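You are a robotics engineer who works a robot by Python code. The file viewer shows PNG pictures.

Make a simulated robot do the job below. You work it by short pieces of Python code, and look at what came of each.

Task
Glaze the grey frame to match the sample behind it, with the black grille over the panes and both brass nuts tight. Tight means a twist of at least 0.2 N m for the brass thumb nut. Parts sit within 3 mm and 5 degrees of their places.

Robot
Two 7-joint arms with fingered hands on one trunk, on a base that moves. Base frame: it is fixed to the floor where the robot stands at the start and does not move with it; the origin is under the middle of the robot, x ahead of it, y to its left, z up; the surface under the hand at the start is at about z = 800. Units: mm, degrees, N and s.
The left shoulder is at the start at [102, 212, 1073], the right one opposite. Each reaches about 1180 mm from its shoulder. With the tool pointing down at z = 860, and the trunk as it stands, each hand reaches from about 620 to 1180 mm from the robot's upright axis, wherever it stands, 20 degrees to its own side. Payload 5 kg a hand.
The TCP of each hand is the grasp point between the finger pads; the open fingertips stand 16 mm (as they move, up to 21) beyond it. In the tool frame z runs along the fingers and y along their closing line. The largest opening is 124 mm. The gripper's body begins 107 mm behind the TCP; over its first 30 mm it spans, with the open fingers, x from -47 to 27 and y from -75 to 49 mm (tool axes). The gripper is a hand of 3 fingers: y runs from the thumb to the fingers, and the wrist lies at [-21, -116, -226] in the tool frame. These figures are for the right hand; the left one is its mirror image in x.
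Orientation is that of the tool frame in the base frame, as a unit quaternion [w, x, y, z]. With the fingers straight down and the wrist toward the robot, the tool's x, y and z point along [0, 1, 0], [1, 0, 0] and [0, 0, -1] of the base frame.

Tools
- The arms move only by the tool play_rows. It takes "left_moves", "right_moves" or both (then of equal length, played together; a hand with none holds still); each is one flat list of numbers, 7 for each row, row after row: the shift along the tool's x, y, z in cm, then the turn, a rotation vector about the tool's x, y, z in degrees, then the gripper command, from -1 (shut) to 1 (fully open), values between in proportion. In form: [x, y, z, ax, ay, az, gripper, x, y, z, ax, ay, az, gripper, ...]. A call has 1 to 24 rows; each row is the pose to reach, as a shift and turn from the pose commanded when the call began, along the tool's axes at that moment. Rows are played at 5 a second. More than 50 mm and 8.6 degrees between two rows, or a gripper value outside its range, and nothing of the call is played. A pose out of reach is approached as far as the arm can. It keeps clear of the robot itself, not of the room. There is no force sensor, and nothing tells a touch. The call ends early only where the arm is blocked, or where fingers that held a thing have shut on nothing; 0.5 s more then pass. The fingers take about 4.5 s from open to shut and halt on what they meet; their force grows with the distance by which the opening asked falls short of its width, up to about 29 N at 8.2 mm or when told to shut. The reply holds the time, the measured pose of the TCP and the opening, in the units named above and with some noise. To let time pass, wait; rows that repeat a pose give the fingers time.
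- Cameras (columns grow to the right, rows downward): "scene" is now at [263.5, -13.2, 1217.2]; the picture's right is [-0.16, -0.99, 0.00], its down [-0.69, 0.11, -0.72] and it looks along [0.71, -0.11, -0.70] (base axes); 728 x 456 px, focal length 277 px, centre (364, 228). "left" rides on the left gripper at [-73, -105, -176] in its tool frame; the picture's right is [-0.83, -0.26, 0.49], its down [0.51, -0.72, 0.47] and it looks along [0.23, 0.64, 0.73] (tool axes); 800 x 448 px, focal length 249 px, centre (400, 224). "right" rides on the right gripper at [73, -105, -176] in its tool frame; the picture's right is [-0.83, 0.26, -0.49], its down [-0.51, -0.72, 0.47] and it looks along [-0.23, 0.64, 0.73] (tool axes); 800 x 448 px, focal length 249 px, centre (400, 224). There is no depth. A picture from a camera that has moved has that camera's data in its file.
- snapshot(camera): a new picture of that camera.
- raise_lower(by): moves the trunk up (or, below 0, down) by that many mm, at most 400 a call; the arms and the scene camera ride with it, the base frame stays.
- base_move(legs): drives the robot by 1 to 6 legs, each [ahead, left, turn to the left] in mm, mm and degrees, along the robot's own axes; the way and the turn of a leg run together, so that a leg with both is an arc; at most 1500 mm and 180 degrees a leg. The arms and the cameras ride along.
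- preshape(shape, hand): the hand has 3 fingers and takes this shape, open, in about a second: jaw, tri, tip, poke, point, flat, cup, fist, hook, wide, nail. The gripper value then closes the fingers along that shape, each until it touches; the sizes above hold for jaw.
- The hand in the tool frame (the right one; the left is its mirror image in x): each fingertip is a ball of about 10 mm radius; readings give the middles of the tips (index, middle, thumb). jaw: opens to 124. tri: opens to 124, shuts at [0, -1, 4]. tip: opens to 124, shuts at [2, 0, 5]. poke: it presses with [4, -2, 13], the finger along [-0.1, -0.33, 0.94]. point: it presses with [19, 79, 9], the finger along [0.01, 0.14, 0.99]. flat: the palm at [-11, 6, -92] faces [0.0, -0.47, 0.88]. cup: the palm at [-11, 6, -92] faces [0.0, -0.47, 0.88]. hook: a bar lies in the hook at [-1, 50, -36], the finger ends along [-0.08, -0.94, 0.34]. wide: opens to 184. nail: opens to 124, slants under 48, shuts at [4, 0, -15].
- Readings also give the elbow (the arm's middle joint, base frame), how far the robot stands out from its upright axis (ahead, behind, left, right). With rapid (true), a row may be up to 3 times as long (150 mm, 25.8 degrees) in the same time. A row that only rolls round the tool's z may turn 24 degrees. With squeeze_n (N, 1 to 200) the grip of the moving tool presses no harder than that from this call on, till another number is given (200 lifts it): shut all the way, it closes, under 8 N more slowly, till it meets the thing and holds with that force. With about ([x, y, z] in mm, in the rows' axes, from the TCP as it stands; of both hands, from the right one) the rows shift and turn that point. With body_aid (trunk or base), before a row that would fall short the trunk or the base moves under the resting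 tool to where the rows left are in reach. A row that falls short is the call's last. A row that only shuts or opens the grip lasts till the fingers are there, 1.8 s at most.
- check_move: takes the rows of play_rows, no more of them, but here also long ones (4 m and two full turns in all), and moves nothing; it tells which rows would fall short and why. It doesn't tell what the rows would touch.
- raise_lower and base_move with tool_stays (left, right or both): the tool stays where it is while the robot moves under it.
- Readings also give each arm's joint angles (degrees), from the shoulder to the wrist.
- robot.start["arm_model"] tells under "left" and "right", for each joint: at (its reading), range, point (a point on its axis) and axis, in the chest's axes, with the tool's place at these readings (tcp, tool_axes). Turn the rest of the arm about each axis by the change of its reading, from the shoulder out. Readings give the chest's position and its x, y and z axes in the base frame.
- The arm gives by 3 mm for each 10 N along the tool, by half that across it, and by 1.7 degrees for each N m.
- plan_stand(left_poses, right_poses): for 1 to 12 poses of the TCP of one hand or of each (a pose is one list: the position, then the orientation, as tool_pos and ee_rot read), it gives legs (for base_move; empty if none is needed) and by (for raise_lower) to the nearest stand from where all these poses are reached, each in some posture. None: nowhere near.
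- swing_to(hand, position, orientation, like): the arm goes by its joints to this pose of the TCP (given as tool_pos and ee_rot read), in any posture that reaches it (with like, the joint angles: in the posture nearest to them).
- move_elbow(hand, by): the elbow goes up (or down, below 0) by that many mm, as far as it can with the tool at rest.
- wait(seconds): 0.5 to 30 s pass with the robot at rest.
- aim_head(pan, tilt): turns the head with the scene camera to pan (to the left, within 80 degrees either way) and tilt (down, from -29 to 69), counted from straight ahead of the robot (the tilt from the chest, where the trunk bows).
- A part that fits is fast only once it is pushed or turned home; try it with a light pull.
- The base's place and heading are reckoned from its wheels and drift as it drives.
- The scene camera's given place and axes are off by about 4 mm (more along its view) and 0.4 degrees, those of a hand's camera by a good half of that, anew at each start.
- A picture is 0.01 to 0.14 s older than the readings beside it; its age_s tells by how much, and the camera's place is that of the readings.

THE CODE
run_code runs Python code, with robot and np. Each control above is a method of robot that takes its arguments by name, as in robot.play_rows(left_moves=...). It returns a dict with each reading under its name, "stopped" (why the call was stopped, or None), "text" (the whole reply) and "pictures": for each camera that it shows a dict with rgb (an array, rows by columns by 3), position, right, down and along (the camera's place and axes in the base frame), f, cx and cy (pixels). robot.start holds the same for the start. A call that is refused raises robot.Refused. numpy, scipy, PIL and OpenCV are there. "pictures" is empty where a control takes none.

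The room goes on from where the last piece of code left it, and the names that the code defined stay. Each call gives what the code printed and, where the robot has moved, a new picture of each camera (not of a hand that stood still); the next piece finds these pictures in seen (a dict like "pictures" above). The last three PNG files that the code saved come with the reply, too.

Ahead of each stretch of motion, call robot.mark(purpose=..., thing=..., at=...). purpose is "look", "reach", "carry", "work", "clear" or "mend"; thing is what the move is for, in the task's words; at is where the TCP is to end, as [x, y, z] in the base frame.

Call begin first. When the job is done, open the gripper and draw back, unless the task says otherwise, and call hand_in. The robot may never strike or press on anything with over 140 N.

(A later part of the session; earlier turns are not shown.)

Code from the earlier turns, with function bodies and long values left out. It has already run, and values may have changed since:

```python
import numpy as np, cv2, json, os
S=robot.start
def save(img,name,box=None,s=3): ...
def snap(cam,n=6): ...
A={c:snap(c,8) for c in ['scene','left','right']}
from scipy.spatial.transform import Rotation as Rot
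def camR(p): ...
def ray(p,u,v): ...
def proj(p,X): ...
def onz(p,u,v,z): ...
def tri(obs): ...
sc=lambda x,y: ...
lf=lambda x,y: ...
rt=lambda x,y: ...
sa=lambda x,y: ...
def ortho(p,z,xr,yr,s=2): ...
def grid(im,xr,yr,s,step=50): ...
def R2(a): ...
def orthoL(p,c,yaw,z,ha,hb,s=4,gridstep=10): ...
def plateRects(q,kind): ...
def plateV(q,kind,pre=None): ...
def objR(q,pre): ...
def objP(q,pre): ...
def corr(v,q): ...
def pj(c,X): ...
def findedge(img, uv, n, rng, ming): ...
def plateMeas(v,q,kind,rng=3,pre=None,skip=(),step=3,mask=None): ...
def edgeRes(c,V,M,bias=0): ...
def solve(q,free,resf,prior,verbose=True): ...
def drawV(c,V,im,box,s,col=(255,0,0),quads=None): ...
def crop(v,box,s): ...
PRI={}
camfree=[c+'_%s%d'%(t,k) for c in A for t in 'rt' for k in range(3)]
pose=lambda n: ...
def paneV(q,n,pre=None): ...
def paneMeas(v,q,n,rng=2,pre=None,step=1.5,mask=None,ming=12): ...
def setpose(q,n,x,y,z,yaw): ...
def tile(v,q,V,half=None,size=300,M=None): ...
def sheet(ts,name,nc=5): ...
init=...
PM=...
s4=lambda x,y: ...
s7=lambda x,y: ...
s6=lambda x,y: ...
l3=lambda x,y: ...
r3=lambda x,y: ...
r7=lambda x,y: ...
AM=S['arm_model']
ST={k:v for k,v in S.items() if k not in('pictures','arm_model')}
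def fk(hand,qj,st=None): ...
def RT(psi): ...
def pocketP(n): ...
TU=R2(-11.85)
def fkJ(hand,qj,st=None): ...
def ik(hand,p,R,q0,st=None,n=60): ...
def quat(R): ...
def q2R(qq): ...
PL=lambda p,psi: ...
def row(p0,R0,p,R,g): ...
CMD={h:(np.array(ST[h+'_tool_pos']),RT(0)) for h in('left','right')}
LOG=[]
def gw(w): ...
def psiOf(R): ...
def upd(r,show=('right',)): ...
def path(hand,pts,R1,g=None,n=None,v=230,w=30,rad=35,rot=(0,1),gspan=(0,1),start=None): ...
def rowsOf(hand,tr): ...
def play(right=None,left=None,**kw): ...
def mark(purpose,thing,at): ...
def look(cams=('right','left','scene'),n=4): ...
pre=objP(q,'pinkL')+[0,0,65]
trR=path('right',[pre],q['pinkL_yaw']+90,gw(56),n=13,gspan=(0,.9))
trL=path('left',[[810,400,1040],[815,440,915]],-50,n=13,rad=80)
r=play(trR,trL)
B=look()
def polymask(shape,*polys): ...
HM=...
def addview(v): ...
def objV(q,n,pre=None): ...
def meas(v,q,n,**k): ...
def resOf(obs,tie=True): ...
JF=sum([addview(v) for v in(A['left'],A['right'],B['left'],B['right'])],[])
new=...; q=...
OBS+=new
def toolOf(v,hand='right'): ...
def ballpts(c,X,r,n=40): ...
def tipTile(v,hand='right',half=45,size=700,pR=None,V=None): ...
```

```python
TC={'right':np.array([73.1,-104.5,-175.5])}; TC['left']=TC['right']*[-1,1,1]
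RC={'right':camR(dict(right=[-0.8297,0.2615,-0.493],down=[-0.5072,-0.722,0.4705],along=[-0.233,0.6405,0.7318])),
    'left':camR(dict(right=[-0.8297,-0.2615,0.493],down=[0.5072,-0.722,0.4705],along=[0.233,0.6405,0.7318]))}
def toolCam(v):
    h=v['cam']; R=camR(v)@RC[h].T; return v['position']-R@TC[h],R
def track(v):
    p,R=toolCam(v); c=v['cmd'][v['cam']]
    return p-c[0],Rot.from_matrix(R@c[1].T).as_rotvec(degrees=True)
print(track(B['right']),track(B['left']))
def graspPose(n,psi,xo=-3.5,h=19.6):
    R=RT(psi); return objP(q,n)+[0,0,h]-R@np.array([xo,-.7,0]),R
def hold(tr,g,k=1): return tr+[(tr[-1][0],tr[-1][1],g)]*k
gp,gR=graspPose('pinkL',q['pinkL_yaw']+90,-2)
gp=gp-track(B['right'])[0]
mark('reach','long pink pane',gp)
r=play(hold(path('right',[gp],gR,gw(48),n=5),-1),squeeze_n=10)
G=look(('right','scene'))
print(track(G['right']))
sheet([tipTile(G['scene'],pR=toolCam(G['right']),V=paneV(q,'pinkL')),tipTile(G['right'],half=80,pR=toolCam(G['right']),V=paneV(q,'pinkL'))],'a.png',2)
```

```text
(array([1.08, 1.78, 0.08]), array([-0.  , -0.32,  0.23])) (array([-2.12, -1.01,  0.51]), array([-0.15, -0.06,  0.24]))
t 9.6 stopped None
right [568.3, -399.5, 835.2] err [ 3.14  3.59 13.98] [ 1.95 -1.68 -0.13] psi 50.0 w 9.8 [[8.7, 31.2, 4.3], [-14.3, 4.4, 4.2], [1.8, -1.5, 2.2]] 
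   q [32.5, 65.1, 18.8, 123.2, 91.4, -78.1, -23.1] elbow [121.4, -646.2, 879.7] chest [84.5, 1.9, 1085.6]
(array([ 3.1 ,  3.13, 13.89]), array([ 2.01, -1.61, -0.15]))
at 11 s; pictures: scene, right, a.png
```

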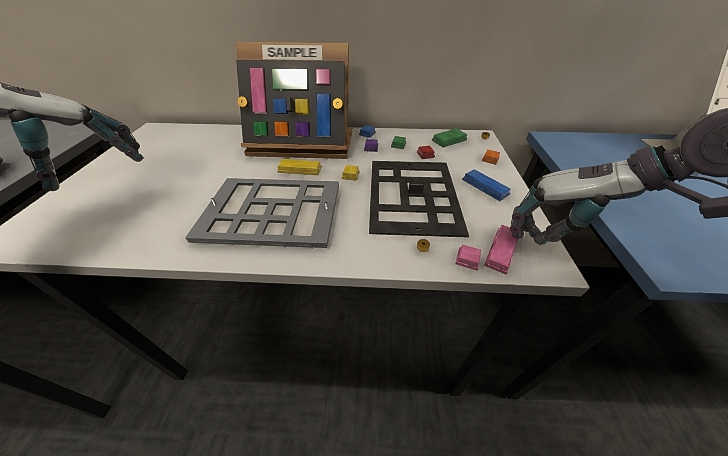

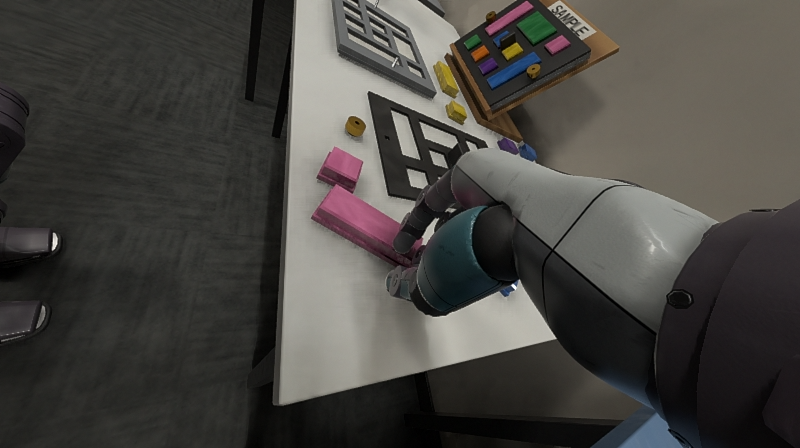

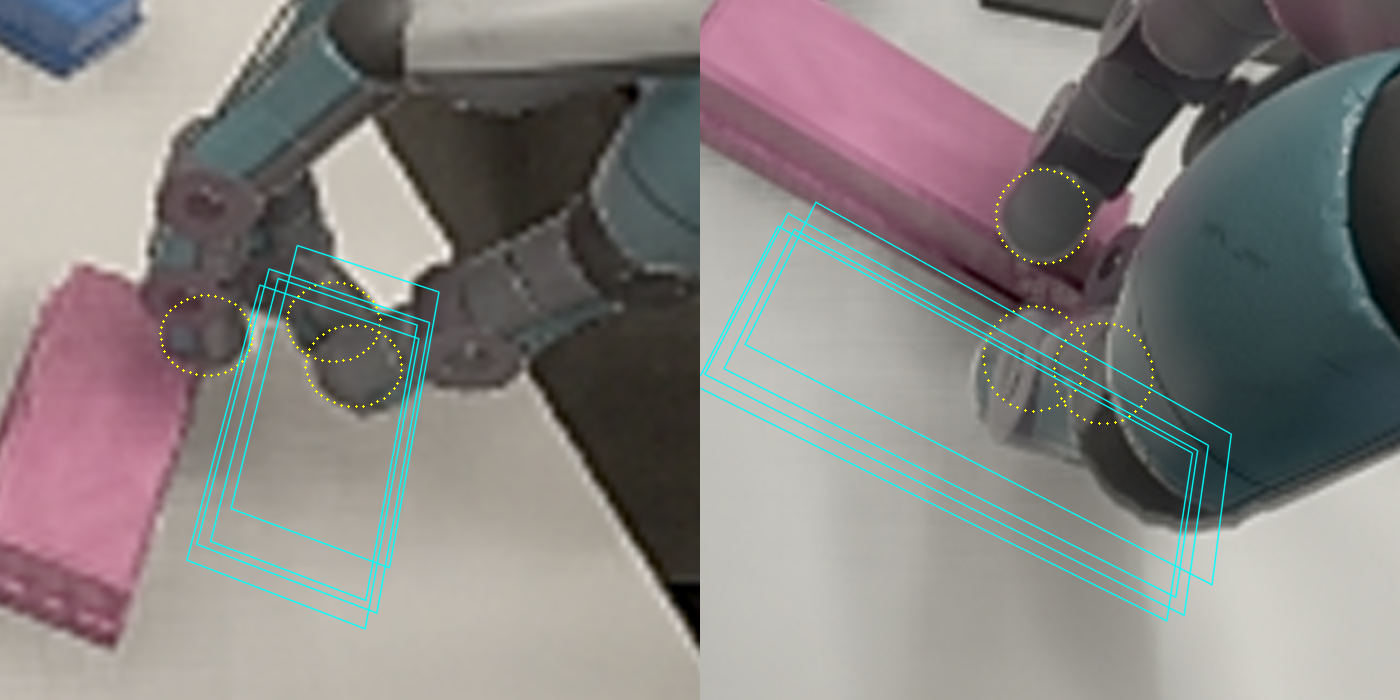

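```python
print(r['text'])
save((255*(G['right']['rgbf']/255)**.7).astype(np.uint8),'a.png',(295,135,475,325),7)
save((255*(G['scene']['rgbf']/255)**.7).astype(np.uint8),'b.png',(440,160,620,290),8)
p,R,pts=fk('right',ST['right_joint angles']); print(p,pts)
print(rowsOf)
print(LOG[-2][1]['right'],CMD['right'])
```

```text
time_s: 9.6
left_tool_pos: [814.0, 439.7, 915.0]
left_ee_rot: [0.002, 0.939, 0.344, 0.0]
left_grip_width: 123.3
left_shape: jaw
left_fingertips: [[-8.8, 70.5, 3.5], [15.4, 70.9, 4.7], [0.5, -71.3, 1.3]]
left_joint angles: [93.6, 54.3, -28.1, 83.4, 86.1, -88.4, -32.4]
left_elbow: [362.7, 592.2, 940.0]
right_tool_pos: [568.3, -399.5, 835.2]
right_ee_rot: [0.008, 0.342, 0.939, 0.021]
right_grip_width: 9.8
right_shape: jaw
right_fingertips: [[8.7, 31.2, 4.3], [-14.3, 4.4, 4.2], [1.8, -1.5, 2.2]]
right_joint angles: [32.5, 65.1, 18.8, 123.2, 91.4, -78.1, -23.1]
right_elbow: [121.4, -646.2, 879.7]
right joints allow a turn about the tool's z of: [100.0, -170.0]
trunk travel left (down, up): [-261.0, 302.0]
robot x, y, heading: [-1.1, 3.2, -0.2]
stands out: [896.0, 300.0, 686.0, 741.0]
chest position: [84.5, 1.9, 1085.6]
chest axes: [[0.8012, -0.0008, -0.5983], [-0.0002, 1.0, -0.0017], [0.5983, 0.0015, 0.8012]]
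head pan, tilt: [-9.1, 44.2]
[ 567.46 -399.31  836.58] [[ 100.55 -126.12 1073.85]
 [ 100.57 -209.82 1073.99]
 [  96.13 -340.16 1013.89]
 [ 120.4  -648.99  881.76]
 [ 255.08 -624.6   932.16]
 [ 502.76 -509.29 1056.6 ]
 [ 525.43 -482.49 1014.21]]
<function rowsOf at 0x7f8bea81ee80>
(array([ 568.36, -403.38,  865.  ]), array([[-0.77,  0.64,  0.  ],
       [ 0.64,  0.77,  0.  ],
       [ 0.  ,  0.  , -1.  ]])) (array([ 565.16, -403.09,  821.22]), array([[-0.77,  0.64,  0.  ],
       [ 0.64,  0.77,  0.  ],
       [ 0.  ,  0.  , -1.  ]]))
at 11 s; pictures: a.png, b.png
```

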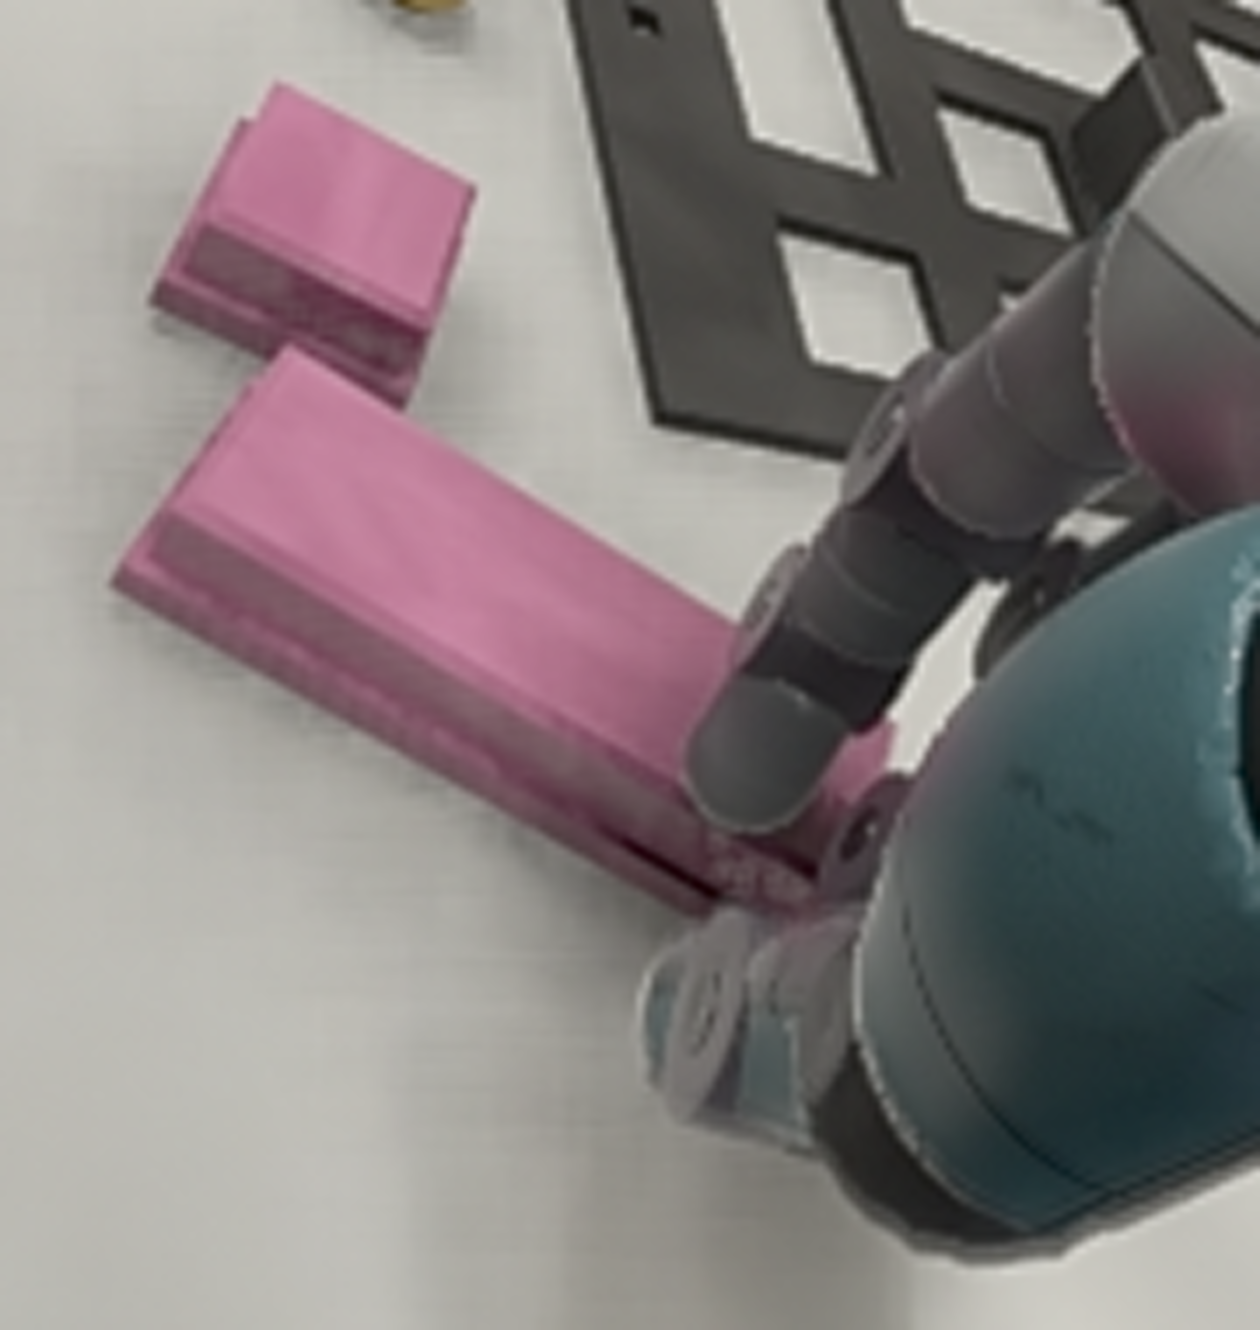

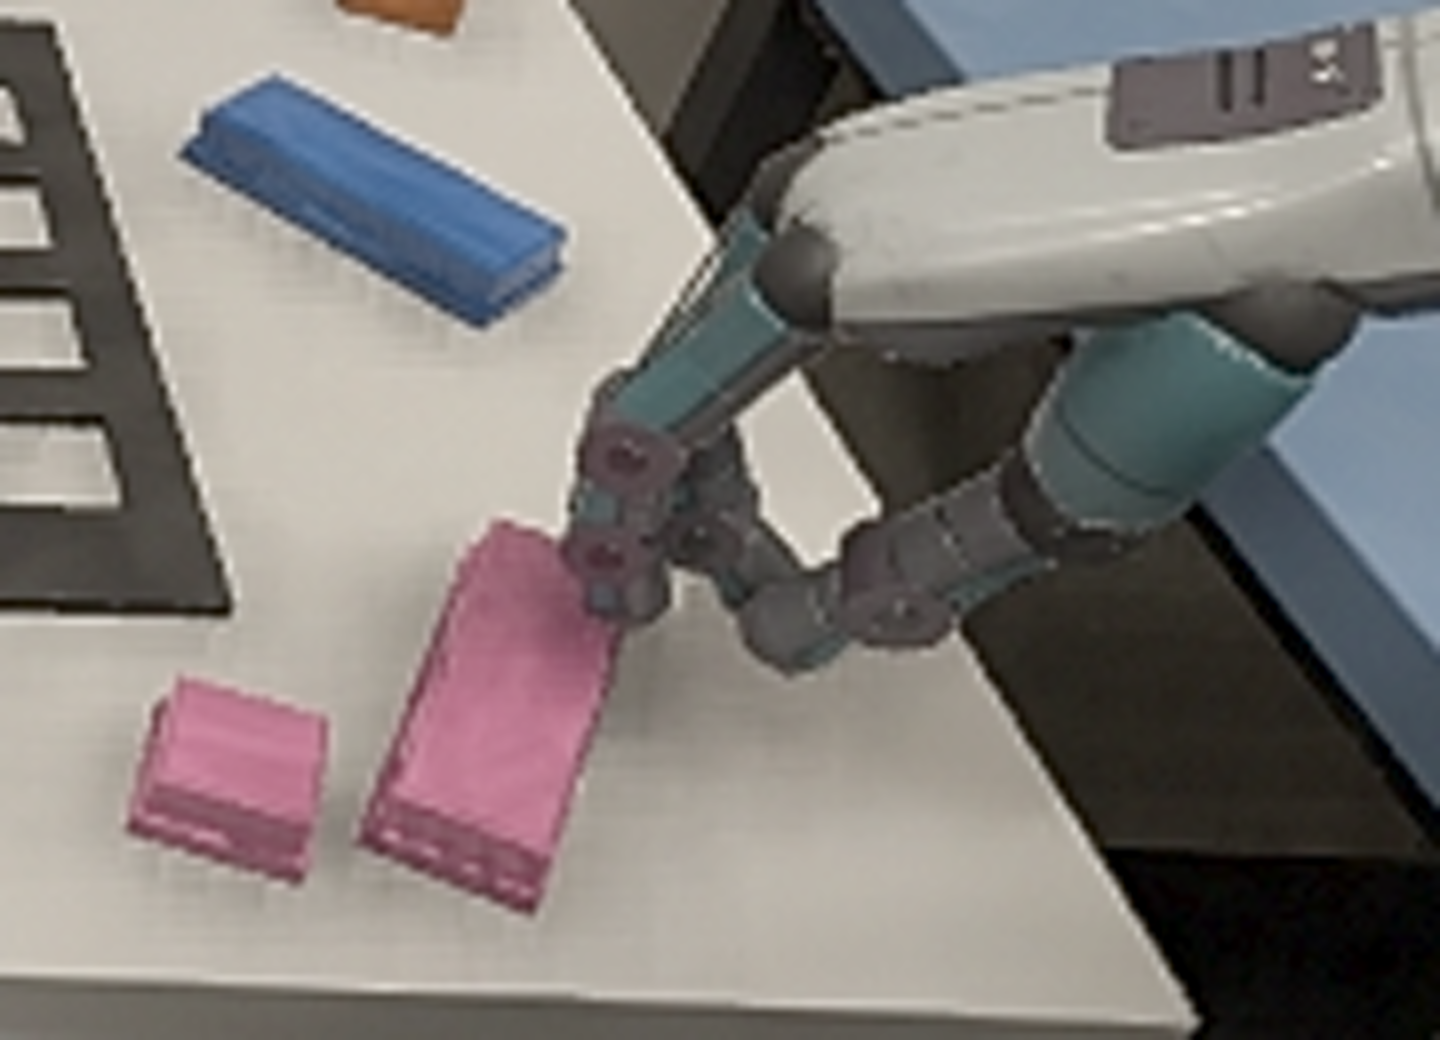

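```python
def fitObj(q,n,views,rngs=(4,2.5,1.5,1.5),extra=(),verbose=True,**kw):
    for i,rg in enumerate(rngs):
        obs=[(v,n,meas(v,q,n,rng=rg,**kw)) for v in views]
        for k in extra: q.setdefault(n+k,0)
        q=solve(q,[n+s for s in('_x','_y','_yaw')+tuple(extra)],resOf(obs,False),PRI,verbose and i==len(rngs)-1)
    if verbose: print([(o[0]['id'],len(o[2]),round(float(np.sqrt(np.mean(resOf([o],False)(q)**2))*.5),2)) for o in obs if len(o[2])])
    return q,obs
c=corr(G['right'],q)
a=onz(c,295+285/7,135+345/7,820.3); b=onz(c,295+160/7,135+500/7,820.3); d=onz(c,295+890/7,135+722/7,820.3)
print(a,b,d,np.linalg.norm(d-a))
m=(b+d)/2; setpose(q,'pinkL',m[0],m[1],q['tz'],np.degrees(np.arctan2(*(d-a)[1::-1])))
G['right']['mask']=HM|polymask((448,800),[(383,225),(383,300),(440,300),(440,200)])
G['scene']['mask']=polymask((456,728),[(507,200),(507,242),(600,250),(600,200)])
OBS=[o for o in OBS if o[1]!='pinkL']
q,obs=fitObj(q,'pinkL',[G['right'],G['scene']])
qq,o2=fitObj(dict(q),'pinkS',[G['right'],G['scene']],(1.5,))
qq,o2=fitObj(dict(q),'frame',[G['right'],G['scene']],(1.5,))
sheet([tile(v,q,objV(q,n),M=M,size=500) for v,n,M in obs],'a.png',2)
```

```text
[ 540.52 -293.83  820.3 ] [ 516.83 -319.38  820.3 ] [ 620.24 -362.61  820.3 ] 105.30162555729767
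pinkL_x=570.228±0.09, pinkL_y=-341.800±0.09, pinkL_yaw=-40.420±0.16
[('V2right', 122, 0.2), ('V2scene', 62, 0.58)]
pinkS_x=558.950±0.10, pinkS_y=-265.298±0.13, pinkS_yaw=-31.384±0.32
[('V2right', 82, 0.39), ('V2scene', 52, 0.4)]
frame_x=759.239±0.10, frame_y=117.700±0.12, frame_yaw=-11.862±0.07
[('V2right', 305, 0.21), ('V2scene', 346, 0.21)]
at 11 s; pictures: a.png
```

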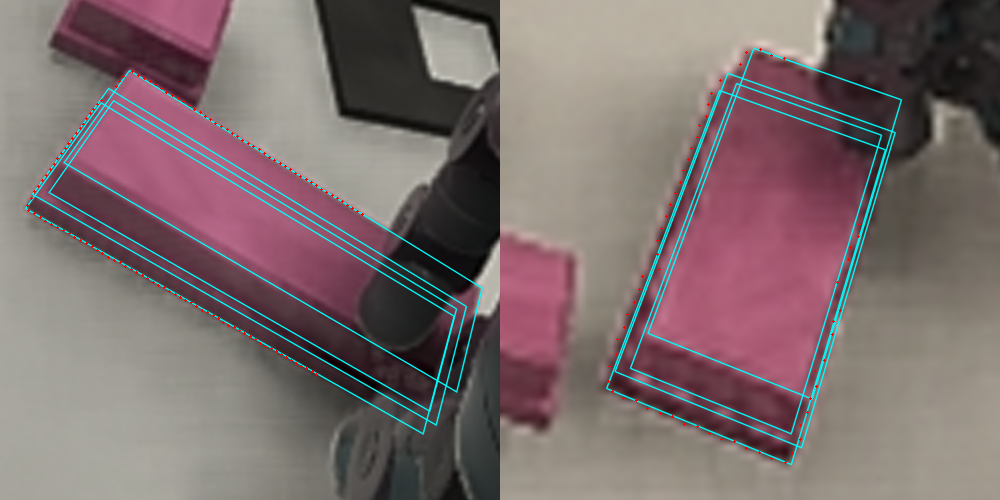

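```python
OFF=np.array([1.0,1.5,0.])
gp,gR=graspPose('pinkL',q['pinkL_yaw']+90,-2); pre=gp+[0,0,28]-OFF
mark('mend','long pink pane',pre)
tr=path('right',[CMD['right'][0]+[0,0,45],pre+[0,0,14],pre],gR,n=11,rad=20)
tr=[(p,R,-1 if i<2 else gw(54)) for i,(p,R,g) in enumerate(tr)]
r=play(tr)
G=look(('right','scene')); G['right']['mask']=HM
print(track(G['right']))
qq,obs=fitObj(dict(q),'pinkL',[G['right']],(3,1.5,1.5))
sheet([tipTile(G['scene'],pR=toolCam(G['right']),V=paneV(qq,'pinkL')),tipTile(G['right'],half=90,pR=toolCam(G['right']),V=paneV(qq,'pinkL'))],'a.png',2)
```

```text
t 13.5 stopped None
right [568.3, -341.5, 849.3] err [ 0.14 -0.03 -0.  ] [0.25 0.03 0.07] psi 49.7 w 52.9 [[8.5, 37.0, 5.9], [-14.8, 36.5, 4.2], [0.5, -37.8, 3.8]] 
   q [43.9, 70.5, 4.5, 128.0, 89.3, -74.7, -12.1] elbow [156.3, -663.2, 919.2] chest [85.9, 0.9, 1084.7]
(array([ 1.25,  0.14, -0.47]), array([ 0.19,  0.08, -0.08]))
pinkL_x=570.720±0.10, pinkL_y=-342.450±0.10, pinkL_yaw=-40.953±0.19
[('V3right', 106, 0.29)]
at 14 s; pictures: scene, right, a.png
```

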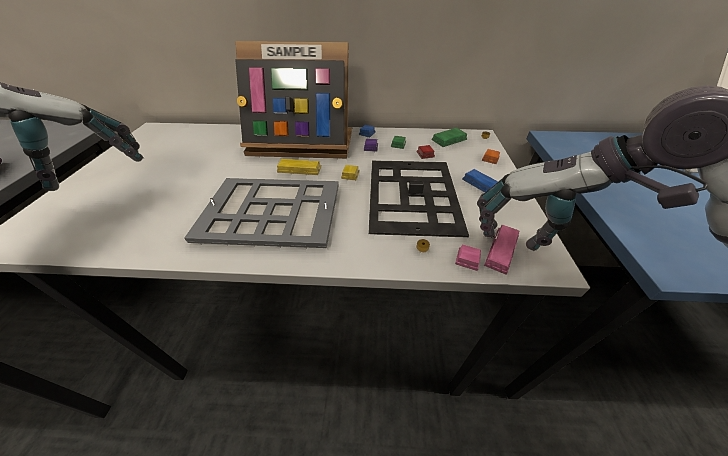

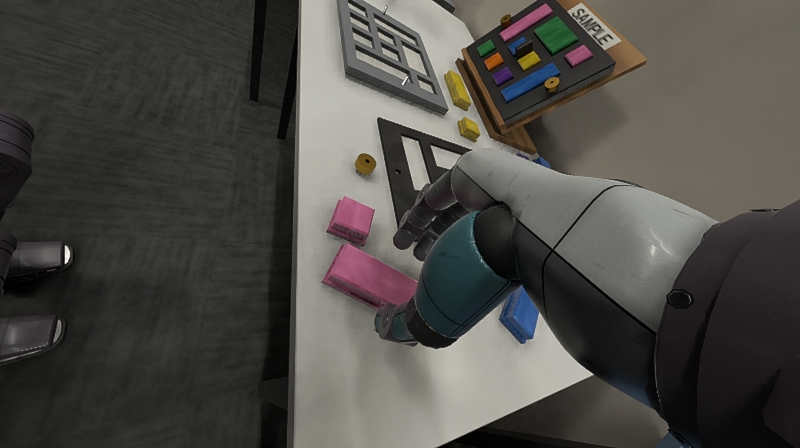

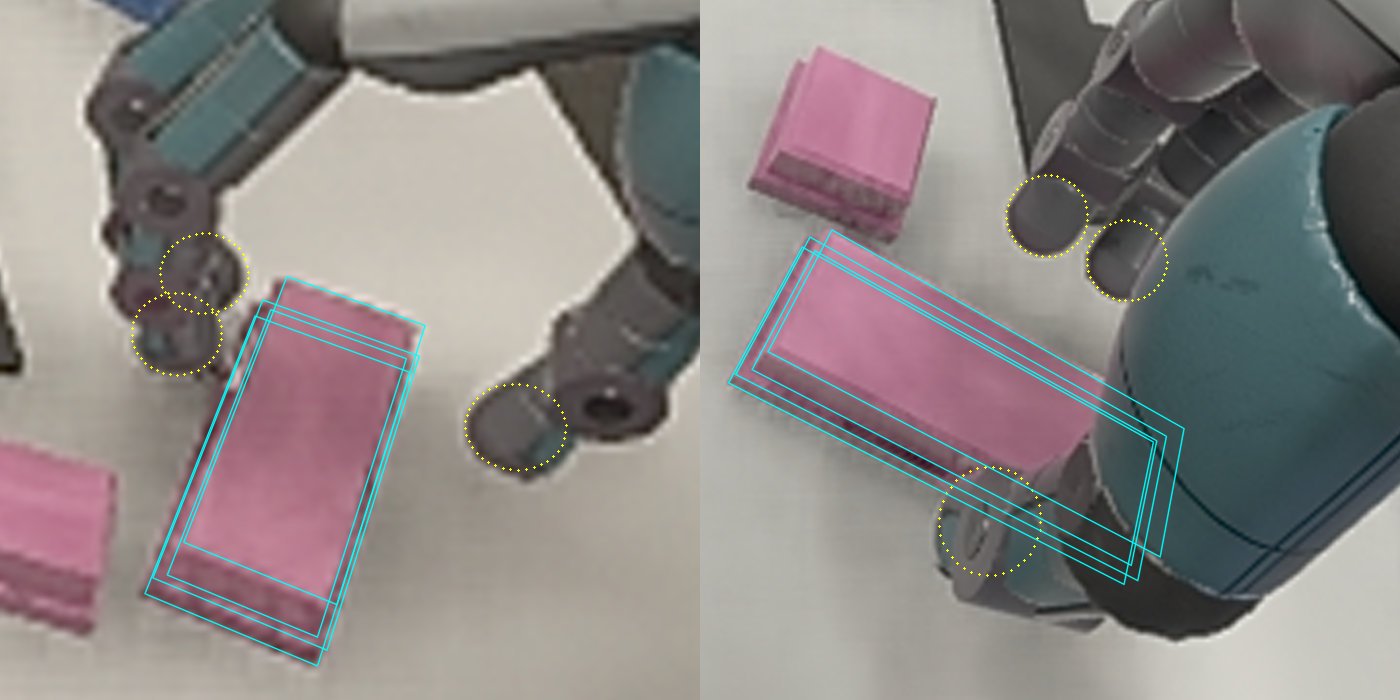

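```python
q=qq
gp,gR=graspPose('pinkL',q['pinkL_yaw']+90,-2)
gp=gp-np.array([.9,.1,-.3])
mark('reach','long pink pane',gp)
r=play(path('right',[gp],gR,gw(48),n=4))
if np.linalg.norm(np.array(ST['right_tool_pos'])-gp)<2.5:
    r=play([(gp,gR,-1)],squeeze_n=10)
G=look(('right','scene'))
print(track(G['right']))
sheet([tipTile(G['scene'],pR=toolCam(G['right']),V=paneV(q,'pinkL')),tipTile(G['right'],half=80,pR=toolCam(G['right']),V=paneV(q,'pinkL'))],'a.png',2)
```

```text
t 14.6 stopped None
right [569.3, -340.3, 820.7] err [ 0.53  0.41 -0.9 ] [ 0.25  0.03 -0.12] psi 48.9 w 48.3 [[9.5, 34.0, 4.8], [-15.5, 33.8, 5.4], [0.2, -35.3, 3.8]] 
   q [40.6, 69.3, 4.4, 128.0, 86.5, -72.9, -12.8] elbow [150.6, -659.3, 908.3] chest [85.9, 1.0, 1084.7]
t 16.1 stopped None
right [569.4, -340.3, 820.9] err [ 0.63  0.41 -0.7 ] [ 0.11 -0.04 -0.12] psi 48.9 w 31.2 [[8.1, 23.9, 4.9], [-16.1, 24.9, 5.1], [-0.2, -27.1, 2.9]] 
   q [40.7, 69.3, 4.5, 128.1, 86.5, -72.9, -12.9] elbow [150.6, -659.3, 908.3] chest [85.9, 1.0, 1084.7]
(array([ 0.58,  1.58, -1.97]), array([ 0.22,  0.08, -0.  ]))
at 16 s; pictures: scene, right, a.png
```

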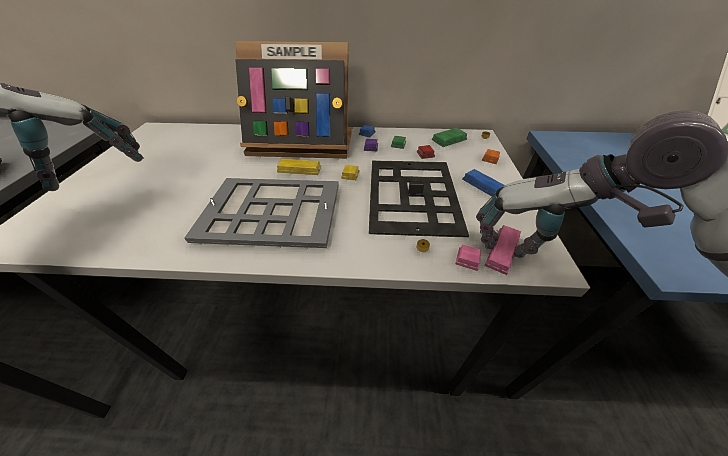

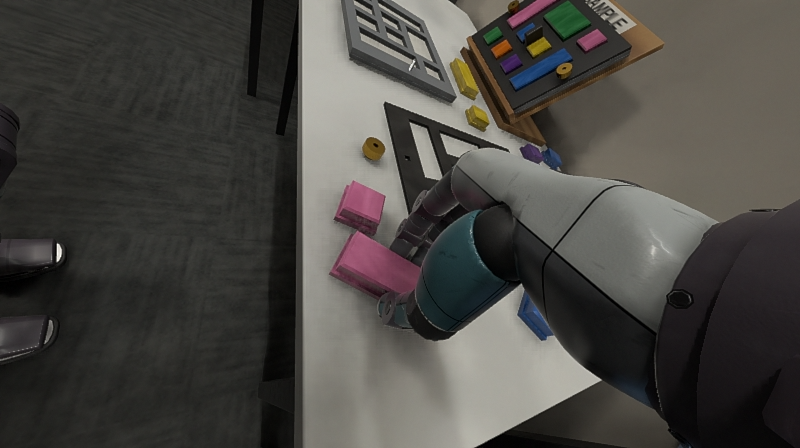

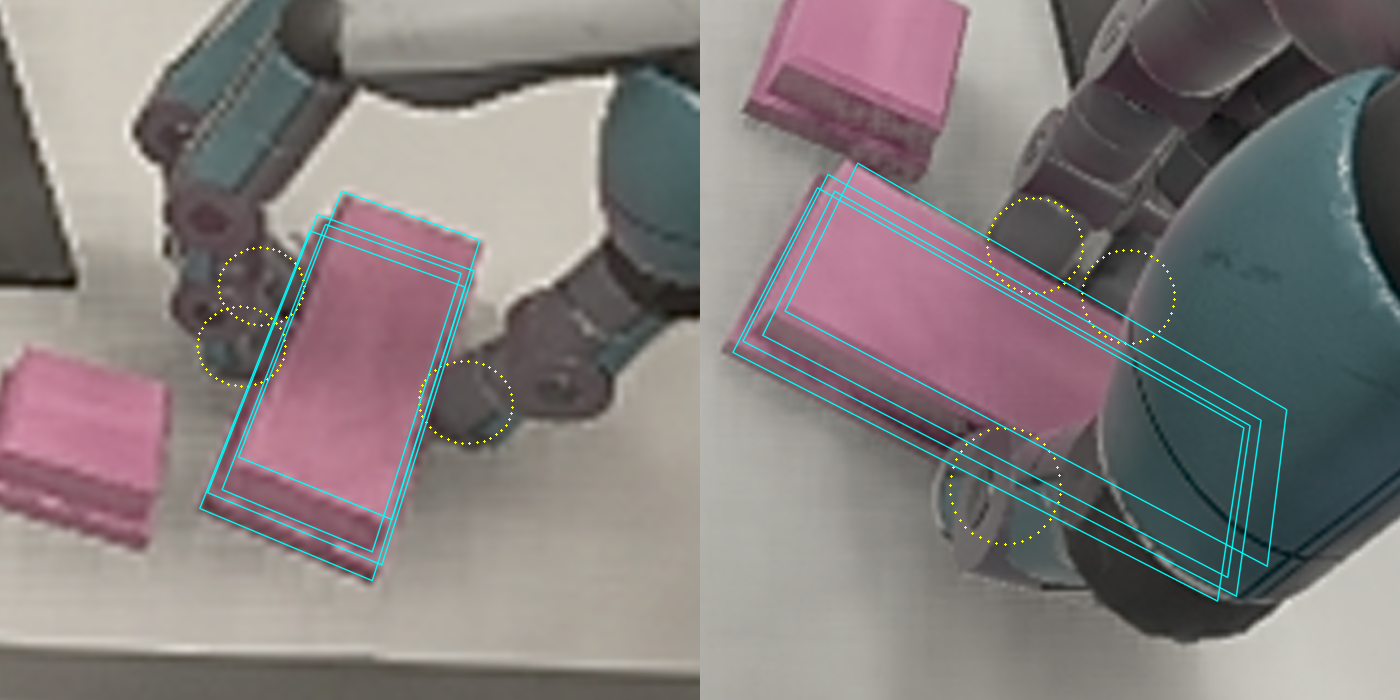

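```python
def follow(hand,q0,tr,st=None):
    rg=np.array(AM[hand]['range']); x=np.array(q0,float); out=[]
    for p,R,g in tr:
        for it in range(60):
            a,Bm,pts,J=fkJ(hand,x,st); e=np.concatenate([p-a,cv2.Rodrigues(R@Bm.T)[0].ravel()*300]); E=np.linalg.norm(e)
            if E<.05: break
            if E>8: e*=8/E
            x=np.clip(x+np.degrees(J.T@np.linalg.solve(J@J.T+25*np.eye(6),e)),rg[:,0],rg[:,1])
        out.append((x.copy(),pts[3].copy(),E))
    return out
print(follow('right',S['right_joint angles'],trR)[-1],LOG[0][0]['right_joint angles'])
print(follow('left',S['left_joint angles'],trL)[-1],LOG[0][0]['left_joint angles'])
print(follow('right',LOG[0][0]['right_joint angles'],[(*LOG[1][1]['right'],0)]+tr)[-1],LOG[2][0]['right_joint angles'])
PSA=q['frame_yaw'];PSB=PSA+90
hov=pocketP('pinkL')+[0,0,28]-RT(PSB)@[-1,-1.3,0]
tr2=path('right',[CMD['right'][0]+[0,0,62],hov+[0,0,36],hov],PSB,v=260)
for x,e,E in follow('right',ST['right_joint angles'],tr2): print(x.round(),e.round(),(e@TU).round(),round(E,2))
```

```text
(array([ 36.35,  69.59,  16.74, 122.82,  93.99, -79.57, -20.76]), array([ 134.95, -662.74,  915.24]), np.float64(0.029117039557717005)) [36.8, 69.1, 16.7, 123.0, 93.7, -80.0, -20.8]
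(array([ 89.12,  46.63, -14.81,  83.1 ,  76.74, -97.29, -34.06]), array([388.28, 554.19, 895.11]), np.float64(0.03556597978714842)) [93.6, 54.4, -28.1, 83.4, 86.1, -88.4, -32.4]
(array([ 43.82,  70.13,   4.86, 127.97,  89.17, -75.28, -12.42]), array([ 156.86, -661.71,  918.44]), np.float64(0.006613846064051432)) [43.9, 70.5, 4.5, 128.0, 89.3, -74.7, -12.1]
[ 42.  70.   5. 128.  88. -74. -13.] [ 151. -661.  913.] [ 284. -616.  913.] 0.0
[ 45.  71.   4. 128.  90. -75. -13.] [ 160. -663.  924.] [ 292. -616.  924.] 0.0
[ 57.  69.  -5. 127.  91. -78. -11.] [ 194. -657.  924.] [ 325. -603.  924.] 0.03
[ 68.  63. -14. 127.  87. -83.  -8.] [ 249. -633.  897.] [ 373. -568.  897.] 0.0
[ 76.  55. -21. 125.  83. -86.  -6.] [ 305. -597.  874.] [ 421. -522.  874.] 0.0
[ 82.  48. -27. 122.  79. -89.  -4.] [ 360. -554.  859.] [ 466. -469.  859.] 0.0
[ 87.  40. -33. 118.  76. -90.  -4.] [ 409. -506.  852.] [ 504. -412.  852.] 0.0
[ 91.  33. -37. 113.  73. -90.  -5.] [ 451. -455.  852.] [ 535. -353.  852.] 0.01
[ 94.  27. -41. 107.  71. -90.  -7.] [ 485. -404.  857.] [ 557. -296.  857.] 0.0
[ 97.  20. -44. 100.  70. -89.  -9.] [ 511. -355.  867.] [ 573. -242.  867.] 0.04
[ 99.  15. -46.  93.  69. -87. -12.] [ 530. -309.  879.] [ 582. -193.  879.] 0.0
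[102.  10. -48.  86.  68. -86. -15.] [ 542. -269.  892.] [ 586. -151.  892.] 0.0
[103.   7. -49.  81.  68. -84. -18.] [ 548. -238.  899.] [ 586. -120.  899.] 0.03
[102.   6. -50.  79.  68. -83. -20.] [ 546. -230.  893.] [ 582. -113.  893.] 0.03
[102.   6. -50.  78.  68. -83. -21.] [ 545. -230.  889.] [ 580. -113.  889.] 0.0
at 16 s; pictures: none, as the robot has not moved
```

```python
def elbowUp(hand,q0,by,st=None):
    x=np.array(q0,float); p,R,pts,J=fkJ(hand,x,st); z1=pts[3][2]+by
    for it in range(600):
        _,_,pts,J=fkJ(hand,x,st)
        if abs(pts[3][2]-z1)<2: break
        nv=np.linalg.svd(J)[2][-1]
        if (fkJ(hand,x+nv*.1,st)[2][3][2]-pts[3][2])*(z1-pts[3][2])<0: nv=-nv
        x=follow(hand,x+nv*.4,[(p,R,0)],st)[0][0]
    return x
def clear(pts):
    # least distance of the elbow point from the table's top
    u=np.array(pts)@TU; return np.sqrt(np.clip(555-u[:,0],0,None)**2+(u[:,2]-801)**2).min()
def simjob(x,jobs,st,cur):
    for n,p0,ps0,p1,ps1 in jobs:
        t1=path('right',[cur[0]+[0,0,50],p0+[0,0,60],p0],ps0,start=cur) if np.linalg.norm(cur[0]-p0)>20 else [cur]
        t2=path('right',[p0+[0,0,60],p1+[0,0,50],p1],ps1,start=t1[-1]); cur=t2[-1]
        o=follow('right',x,t1+t2,st); x=o[-1][0]
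        print('  ',n,'clear',round(clear([a[1] for a in o])),'err',round(max(a[2] for a in o),1),o[len(t1)-1][0].round(),x.round(),o[-1][1].round())
    return x,cur
J_=lambda n,a,b:(n,objP(q,n)+[0,0,20],a,pocketP(n)+[0,0,14],b)
jobs1=[J_('pinkL',49,PSB),J_('pinkS',58,PSB),J_('blueL',118,PSB)]
jobs2=[J_('greenL',20.5,PSA),J_('yellowS',-20,PSA),J_('blueS',52,PSA),J_('purpleS',-14,PSA),J_('greenS',-25,PSA),J_('orangeS',-38.5,PSA)]
for by in (80,120,160):
    x=elbowUp('right',ST['right_joint angles'],by); print(by,x.round())
    x,cur=simjob(x,jobs1,ST,(*CMD['right'],0))
    st=dict(ST); st['chest position']=np.array(ST['chest position'])+[70,60,0]
    x,cur=simjob(x,jobs2,st,(cur[0]+[70,60,0],cur[1],0))
```

```text
80 [ 39.  80.  -0. 128.  91. -62. -13.]
   pinkL clear 65 err 0.0 [ 39.  80.   0. 128.  91. -62. -13.] [102.   7. -52.  78.  69. -81. -21.] [ 544. -238.  889.]
   pinkS clear 62 err 0.0 [ 58.  69. -16. 131.  87. -71. -12.] [ 97.  22. -45.  89.  76. -85. -28.] [ 506. -368.  869.]
   blueL clear 64 err 0.0 [  99.   46.  -41.   69.  100. -114.  -94.] [ 95.  28. -50. 104.  77. -82. -16.] [ 486. -409.  865.]
   greenL clear 65 err 0.0 [ 99.  46. -39.  64.  68. -71. -16.] [  98.   19.  -59.  110.   29. -112.   73.] [ 587. -274.  866.]
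   yellowS clear 70 err 0.1 [  95.   34.  -51.  108.   31. -104.   67.] [ 104.   25.  -68.  121.   38. -113.   87.] [ 591. -324.  915.]
   blueS clear 118 err 0.0 [114.  23. -54.  40.  84. -72. -44.] [ 106.   18.  -71.  115.   37. -113.   88.] [ 611. -270.  920.]
   purpleS clear 123 err 0.0 [107.  37. -63.  85.  43. -82.  55.] [ 111.   25.  -76.  127.   44. -113.   98.] [ 604. -325.  957.]
   greenS clear 160 err 0.0 [113.  43. -71.  83.  46. -81.  63.] [ 113.   12.  -79.  114.   43. -113.  100.] [ 636. -212.  966.]
   orangeS clear 168 err 0.0 [109.  68. -69.  94.  50. -78.  66.] [ 114.   19.  -80.  121.   45. -112.  101.] [ 626. -271.  975.]
120 [ 41.  85.  -4. 128.  93. -56. -13.]
   pinkL clear 67 err 0.0 [ 40.  85.  -4. 128.  93. -56. -13.] [102.   7. -52.  78.  69. -80. -21.] [ 545. -239.  890.]
   pinkS clear 64 err 0.0 [ 59.  70. -17. 131.  87. -70. -12.] [ 97.  22. -45.  89.  76. -85. -27.] [ 507. -370.  870.]
   blueL clear 64 err 0.0 [  99.   46.  -41.   69.  100. -114.  -94.] [ 95.  28. -50. 104.  77. -82. -16.] [ 486. -409.  865.]
   greenL clear 65 err 0.0 [ 99.  46. -39.  64.  68. -71. -16.] [  98.   19.  -59.  110.   29. -112.   73.] [ 587. -274.  866.]
   yellowS clear 70 err 0.1 [  95.   34.  -51.  108.   31. -104.   67.] [ 104.   25.  -68.  121.   38. -113.   87.] [ 591. -324.  915.]
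   blueS clear 118 err 0.0 [114.  23. -54.  40.  84. -72. -44.] [ 106.   18.  -71.  115.   37. -113.   88.] [ 611. -270.  920.]
   purpleS clear 123 err 0.0 [107.  37. -63.  85.  43. -82.  55.] [ 111.   25.  -76.  127.   44. -113.   98.] [ 604. -325.  957.]
   greenS clear 160 err 0.0 [113.  43. -71.  83.  46. -81.  63.] [ 113.   12.  -79.  114.   43. -113.  100.] [ 636. -212.  966.]
   orangeS clear 168 err 0.0 [109.  68. -69.  94.  50. -78.  66.] [ 114.   19.  -80.  121.   45. -112.  101.] [ 626. -271.  975.]
160 [ 87.  89. -53. 128.  96. -51. -13.]
   pinkL clear 146 err 0.0 [ 87.  89. -53. 128.  96. -51. -14.] [110.  12. -65.  78.  80. -71. -18.] [ 560. -274.  947.]
   pinkS clear 134 err 0.0 [ 88.  81. -52. 131.  92. -57. -12.] [106.  29. -61.  89.  86. -74. -26.] [ 515. -412.  935.]
   blueL clear 123 err 0.0 [ 104.   50.  -53.   69.  107. -109.  -95.] [104.  33. -62. 104.  83. -73. -14.] [ 495. -442.  924.]
   greenL clear 126 err 0.0 [106.  50. -54.  64.  77. -65. -13.] [ 107.   23.  -70.  110.   38. -106.   82.] [ 604. -306.  934.]
   yellowS clear 123 err 0.0 [105.  39. -65. 108.  40. -98.  76.] [ 106.   26.  -70.  121.   39. -112.   88.] [ 593. -327.  924.]
   blueS clear 127 err 0.0 [114.  24. -56.  40.  85. -71. -44.] [ 107.   19.  -72.  115.   38. -112.   89.] [ 613. -272.  929.]
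   purpleS clear 132 err 0.0 [108.  38. -64.  85.  43. -81.  56.] [ 111.   25.  -76.  127.   44. -113.   98.] [ 604. -325.  957.]
   greenS clear 160 err 0.0 [113.  43. -71.  83.  46. -81.  63.] [ 113.   12.  -79.  114.   43. -113.  100.] [ 636. -212.  966.]
   orangeS clear 168 err 0.0 [109.  68. -69.  94.  50. -78.  66.] [ 114.   19.  -80.  121.   45. -112.  101.] [ 626. -271.  975.]
at 16 s; pictures: none, as the robot has not moved
```

```python
for by in (100,130):
    x=np.array(ST['right_joint angles']); print(by)
    st=dict(ST); st['chest position']=np.array(ST['chest position'])+[0,0,by]
    cur=(CMD['right'][0]+[0,0,by],CMD['right'][1],0)
    t2=path('right',[hov+[0,0,36],hov-[0,0,14]],PSB,start=cur); o=follow('right',x,t2,st); x=o[-1][0]; print(clear([a[1] for a in o]))
    x,cur=simjob(x,jobs1[1:],st,t2[-1])
    st['chest position']=st['chest position']+[70,60,0]
    x,cur=simjob(x,jobs2,st,(cur[0]+[70,60,0],cur[1],0))
```

```text
100
107.47614029596339
   pinkS clear 102 err 0.0 [ 46.  64. -14. 129.  78. -67. -17.] [ 88.  21. -43.  87.  70. -82. -33.] [ 475. -358.  910.]
   blueL clear 92 err 0.0 [  90.   43.  -37.   67.   93. -111. -100.] [ 83.  24. -45. 102.  67. -82. -23.] [ 442. -384.  882.]
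   greenL clear 53 err 0.0 [ 89.  40. -28.  62.  60. -69. -21.] [  82.   14.  -51.  108.   11. -108.   63.] [ 519. -241.  854.]
   yellowS clear 57 err 2.9 [  79.   27.  -41.  106.   16. -101.   58.] [  82.   20.  -57.  119.   16. -112.   72.] [ 514. -288.  865.]
   blueS clear 68 err 0.0 [106.  19. -42.  36.  73. -70. -50.] [  85.   14.  -60.  113.   15. -112.   73.] [ 535. -237.  872.]
   purpleS clear 74 err 8.9 [ 90.  31. -46.  83.  28. -81.  47.] [  93.   24.  -72.  125.   26. -113.   89.] [ 551. -318.  930.]
   greenS clear 132 err 0.1 [ 99.  40. -60.  81.  36. -78.  61.] [  98.   11.  -77.  112.   26. -112.   92.] [ 591. -210.  947.]
   orangeS clear 148 err 0.1 [ 93.  65. -60.  92.  43. -73.  67.] [  99.   19.  -78.  119.   29. -111.   94.] [ 585. -269.  959.]
130
128.35304426448477
   pinkS clear 122 err 0.0 [ 44.  64. -16. 128.  76. -64. -19.] [ 87.  21. -44.  86.  69. -80. -35.] [ 467. -357.  928.]
   blueL clear 113 err 0.0 [  89.   43.  -38.   65.   92. -109. -102.] [ 81.  24. -45. 101.  66. -80. -25.] [ 431. -384.  899.]
   greenL clear 66 err 0.0 [ 88.  39. -28.  60.  60. -66. -22.] [  78.   14.  -51.  107.    9. -105.   62.] [ 502. -238.  865.]
   yellowS clear 59 err 0.0 [ 76.  27. -40. 105.  14. -98.  58.] [  74.   17.  -52.  118.    7. -110.   64.] [ 473. -263.  846.]
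   blueS clear 59 err 0.0 [104.  17. -36.  33.  68. -69. -53.] [  77.   11.  -55.  112.    6. -111.   66.] [ 495. -215.  854.]
   purpleS clear 60 err 15.2 [ 85.  26. -38.  82.  21. -81.  42.] [  79.   21.  -62.  124.   12. -114.   76.] [ 492. -289.  873.]
   greenS clear 75 err 6.1 [ 93.  37. -53.  80.  30. -78.  58.] [  91.   10.  -73.  111.   19. -112.   87.] [ 563. -204.  930.]
   orangeS clear 131 err 0.8 [ 87.  63. -54.  91.  39. -73.  66.] [  92.   18.  -75.  118.   22. -111.   90.] [ 560. -265.  946.]
at 16 s; pictures: none, as the robot has not moved
```

```python
mid=np.array([655,-150,880.])
t1=path('right',[CMD['right'][0]+[0,0,60],mid],59,v=260)
o=follow('right',ST['right_joint angles'],t1); print(o[-1],clear([a[1] for a in o]))
for by in (110,140):
    x=elbowUp('right',o[-1][0],by); print(by,x.round())
    t2=path('right',[hov+[0,0,36],hov-[0,0,14]],PSB,start=t1[-1]); o2=follow('right',x,t2); x=o2[-1][0]; print(clear([a[1] for a in o2]))
    x,cur=simjob(x,jobs1[1:],ST,t2[-1])
    st=dict(ST); st['chest position']=np.array(ST['chest position'])+[70,0,0]
    x,cur=simjob(x,jobs2,st,(cur[0]+[70,0,0],cur[1],0))
```

```text
(array([ 83.28,  45.27, -29.46, 121.21,  77.23, -88.87,  -3.26]), array([ 376.6 , -538.18,  854.73]), np.float64(9.450849307822195e-06)) 93.00130455571828
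110 [100.  57. -53. 121.  85. -72.  -1.]
143.4633464010874
   pinkS clear 132 err 0.0 [ 87.  81. -51. 131.  92. -57. -12.] [106.  28. -60.  89.  86. -75. -26.] [ 515. -411.  933.]
   blueL clear 120 err 0.0 [ 104.   50.  -52.   69.  107. -109.  -95.] [103.  32. -61. 104.  83. -73. -14.] [ 495. -441.  921.]
   greenL clear 123 err 0.0 [105.  48. -54.  70.  73. -65.  -6.] [ 108.   16.  -71.  105.   36. -108.   84.] [ 620. -308.  932.]
   yellowS clear 131 err 0.0 [ 105.   32.  -66.  106.   38. -102.   78.] [ 108.   19.  -73.  116.   39. -113.   91.] [ 615. -331.  932.]
   blueS clear 135 err 0.0 [114.  21. -58.  43.  84. -69. -38.] [ 109.   12.  -74.  109.   38. -112.   92.] [ 628. -276.  940.]
   purpleS clear 143 err 0.0 [110.  33. -67.  85.  43. -83.  60.] [ 114.   18.  -80.  122.   46. -113.  102.] [ 627. -326.  973.]
   greenS clear 176 err 0.0 [115.  39. -75.  84.  46. -82.  68.] [ 115.    5.  -82.  107.   44. -112.  102.] [ 643. -215.  983.]
   orangeS clear 185 err 0.0 [110.  65. -71.  98.  49. -82.  71.] [ 116.   11.  -82.  115.   46. -112.  103.] [ 640. -271.  986.]
140 [106.  59. -61. 121.  87. -68.  -0.]
166.06234599979064
   pinkS clear 157 err 0.0 [ 95.  82. -60. 131.  93. -55. -12.] [109.  30. -66.  89.  90. -71. -26.] [ 517. -422.  958.]
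   blueL clear 149 err 0.0 [ 107.   51.  -59.   69.  110. -107.  -96.] [108.  34. -67. 104.  86. -69. -14.] [ 498. -452.  950.]
   greenL clear 153 err 0.0 [109.  50. -62.  70.  77. -62.  -5.] [ 113.   17.  -76.  105.   41. -104.   88.] [ 627. -319.  967.]
   yellowS clear 156 err 0.0 [111.  34. -73. 106.  42. -98.  82.] [ 111.   19.  -76.  116.   42. -110.   94.] [ 620. -338.  957.]
   blueS clear 161 err 0.0 [115.  22. -61.  43.  87. -68. -38.] [ 113.   13.  -78.  109.   42. -110.   95.] [ 634. -283.  965.]
   purpleS clear 168 err 0.0 [113.  34. -72.  85.  45. -81.  62.] [ 114.   18.  -80.  122.   46. -113.  102.] [ 627. -326.  973.]
   greenS clear 176 err 0.0 [115.  39. -75.  84.  46. -82.  68.] [ 115.    5.  -82.  107.   44. -112.  102.] [ 643. -215.  983.]
   orangeS clear 185 err 0.0 [110.  65. -71.  98.  49. -82.  71.] [ 116.   11.  -82.  115.   46. -112.  103.] [ 640. -271.  986.]
at 16 s; pictures: none, as the robot has not moved
```

```python
G0=G
mid=np.array([622,-222,880.])
mark('carry','long pink pane',hov)
r=play(path('right',[CMD['right'][0]+[0,0,60],mid],56,v=230))
r=upd(robot.move_elbow(hand='right',by=145))
G=look(('right','scene'))
print(track(G['right']))
t2=path('right',[hov+[0,0,34],hov],PSB); o2=follow('right',ST['right_joint angles'],t2); print(clear([a[1] for a in o2]),o2[-1])
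```

```text
t 17.9 stopped None
right [621.3, -222.4, 880.2] err [-0.7 -0.4  0.2] [0.   0.   0.03] psi 56.0 w 31.1 [[8.5, 24.3, 5.5], [-16.1, 24.9, 5.1], [-0.2, -27.1, 2.9]] 
   q [74.5, 52.7, -19.1, 125.3, 81.2, -88.6, -5.2] elbow [312.5, -584.8, 855.4] chest [85.9, 0.7, 1084.4]
t 19.6 stopped None
right [621.6, -221.9, 880.1] err [-0.4  0.1  0.1] [-0.11  0.03  0.03] psi 56.0 w 30.5 [[8.5, 24.3, 5.5], [-16.1, 24.9, 5.1], [-0.2, -27.1, 2.9]] 
   q [98.2, 69.0, -52.2, 125.3, 90.1, -67.6, -3.5] elbow [285.0, -649.7, 994.1] chest [86.1, 1.0, 1084.4]
(array([ 0.24,  0.54, -0.39]), array([0.02, 0.01, 0.1 ]))
154.04156773655836 (array([111.12,  11.57, -65.85,  78.52,  80.96, -71.13, -17.71]), array([ 563.64, -274.6 ,  957.72]), np.float64(0.00013069018228208657))
at 20 s; pictures: scene, right
```

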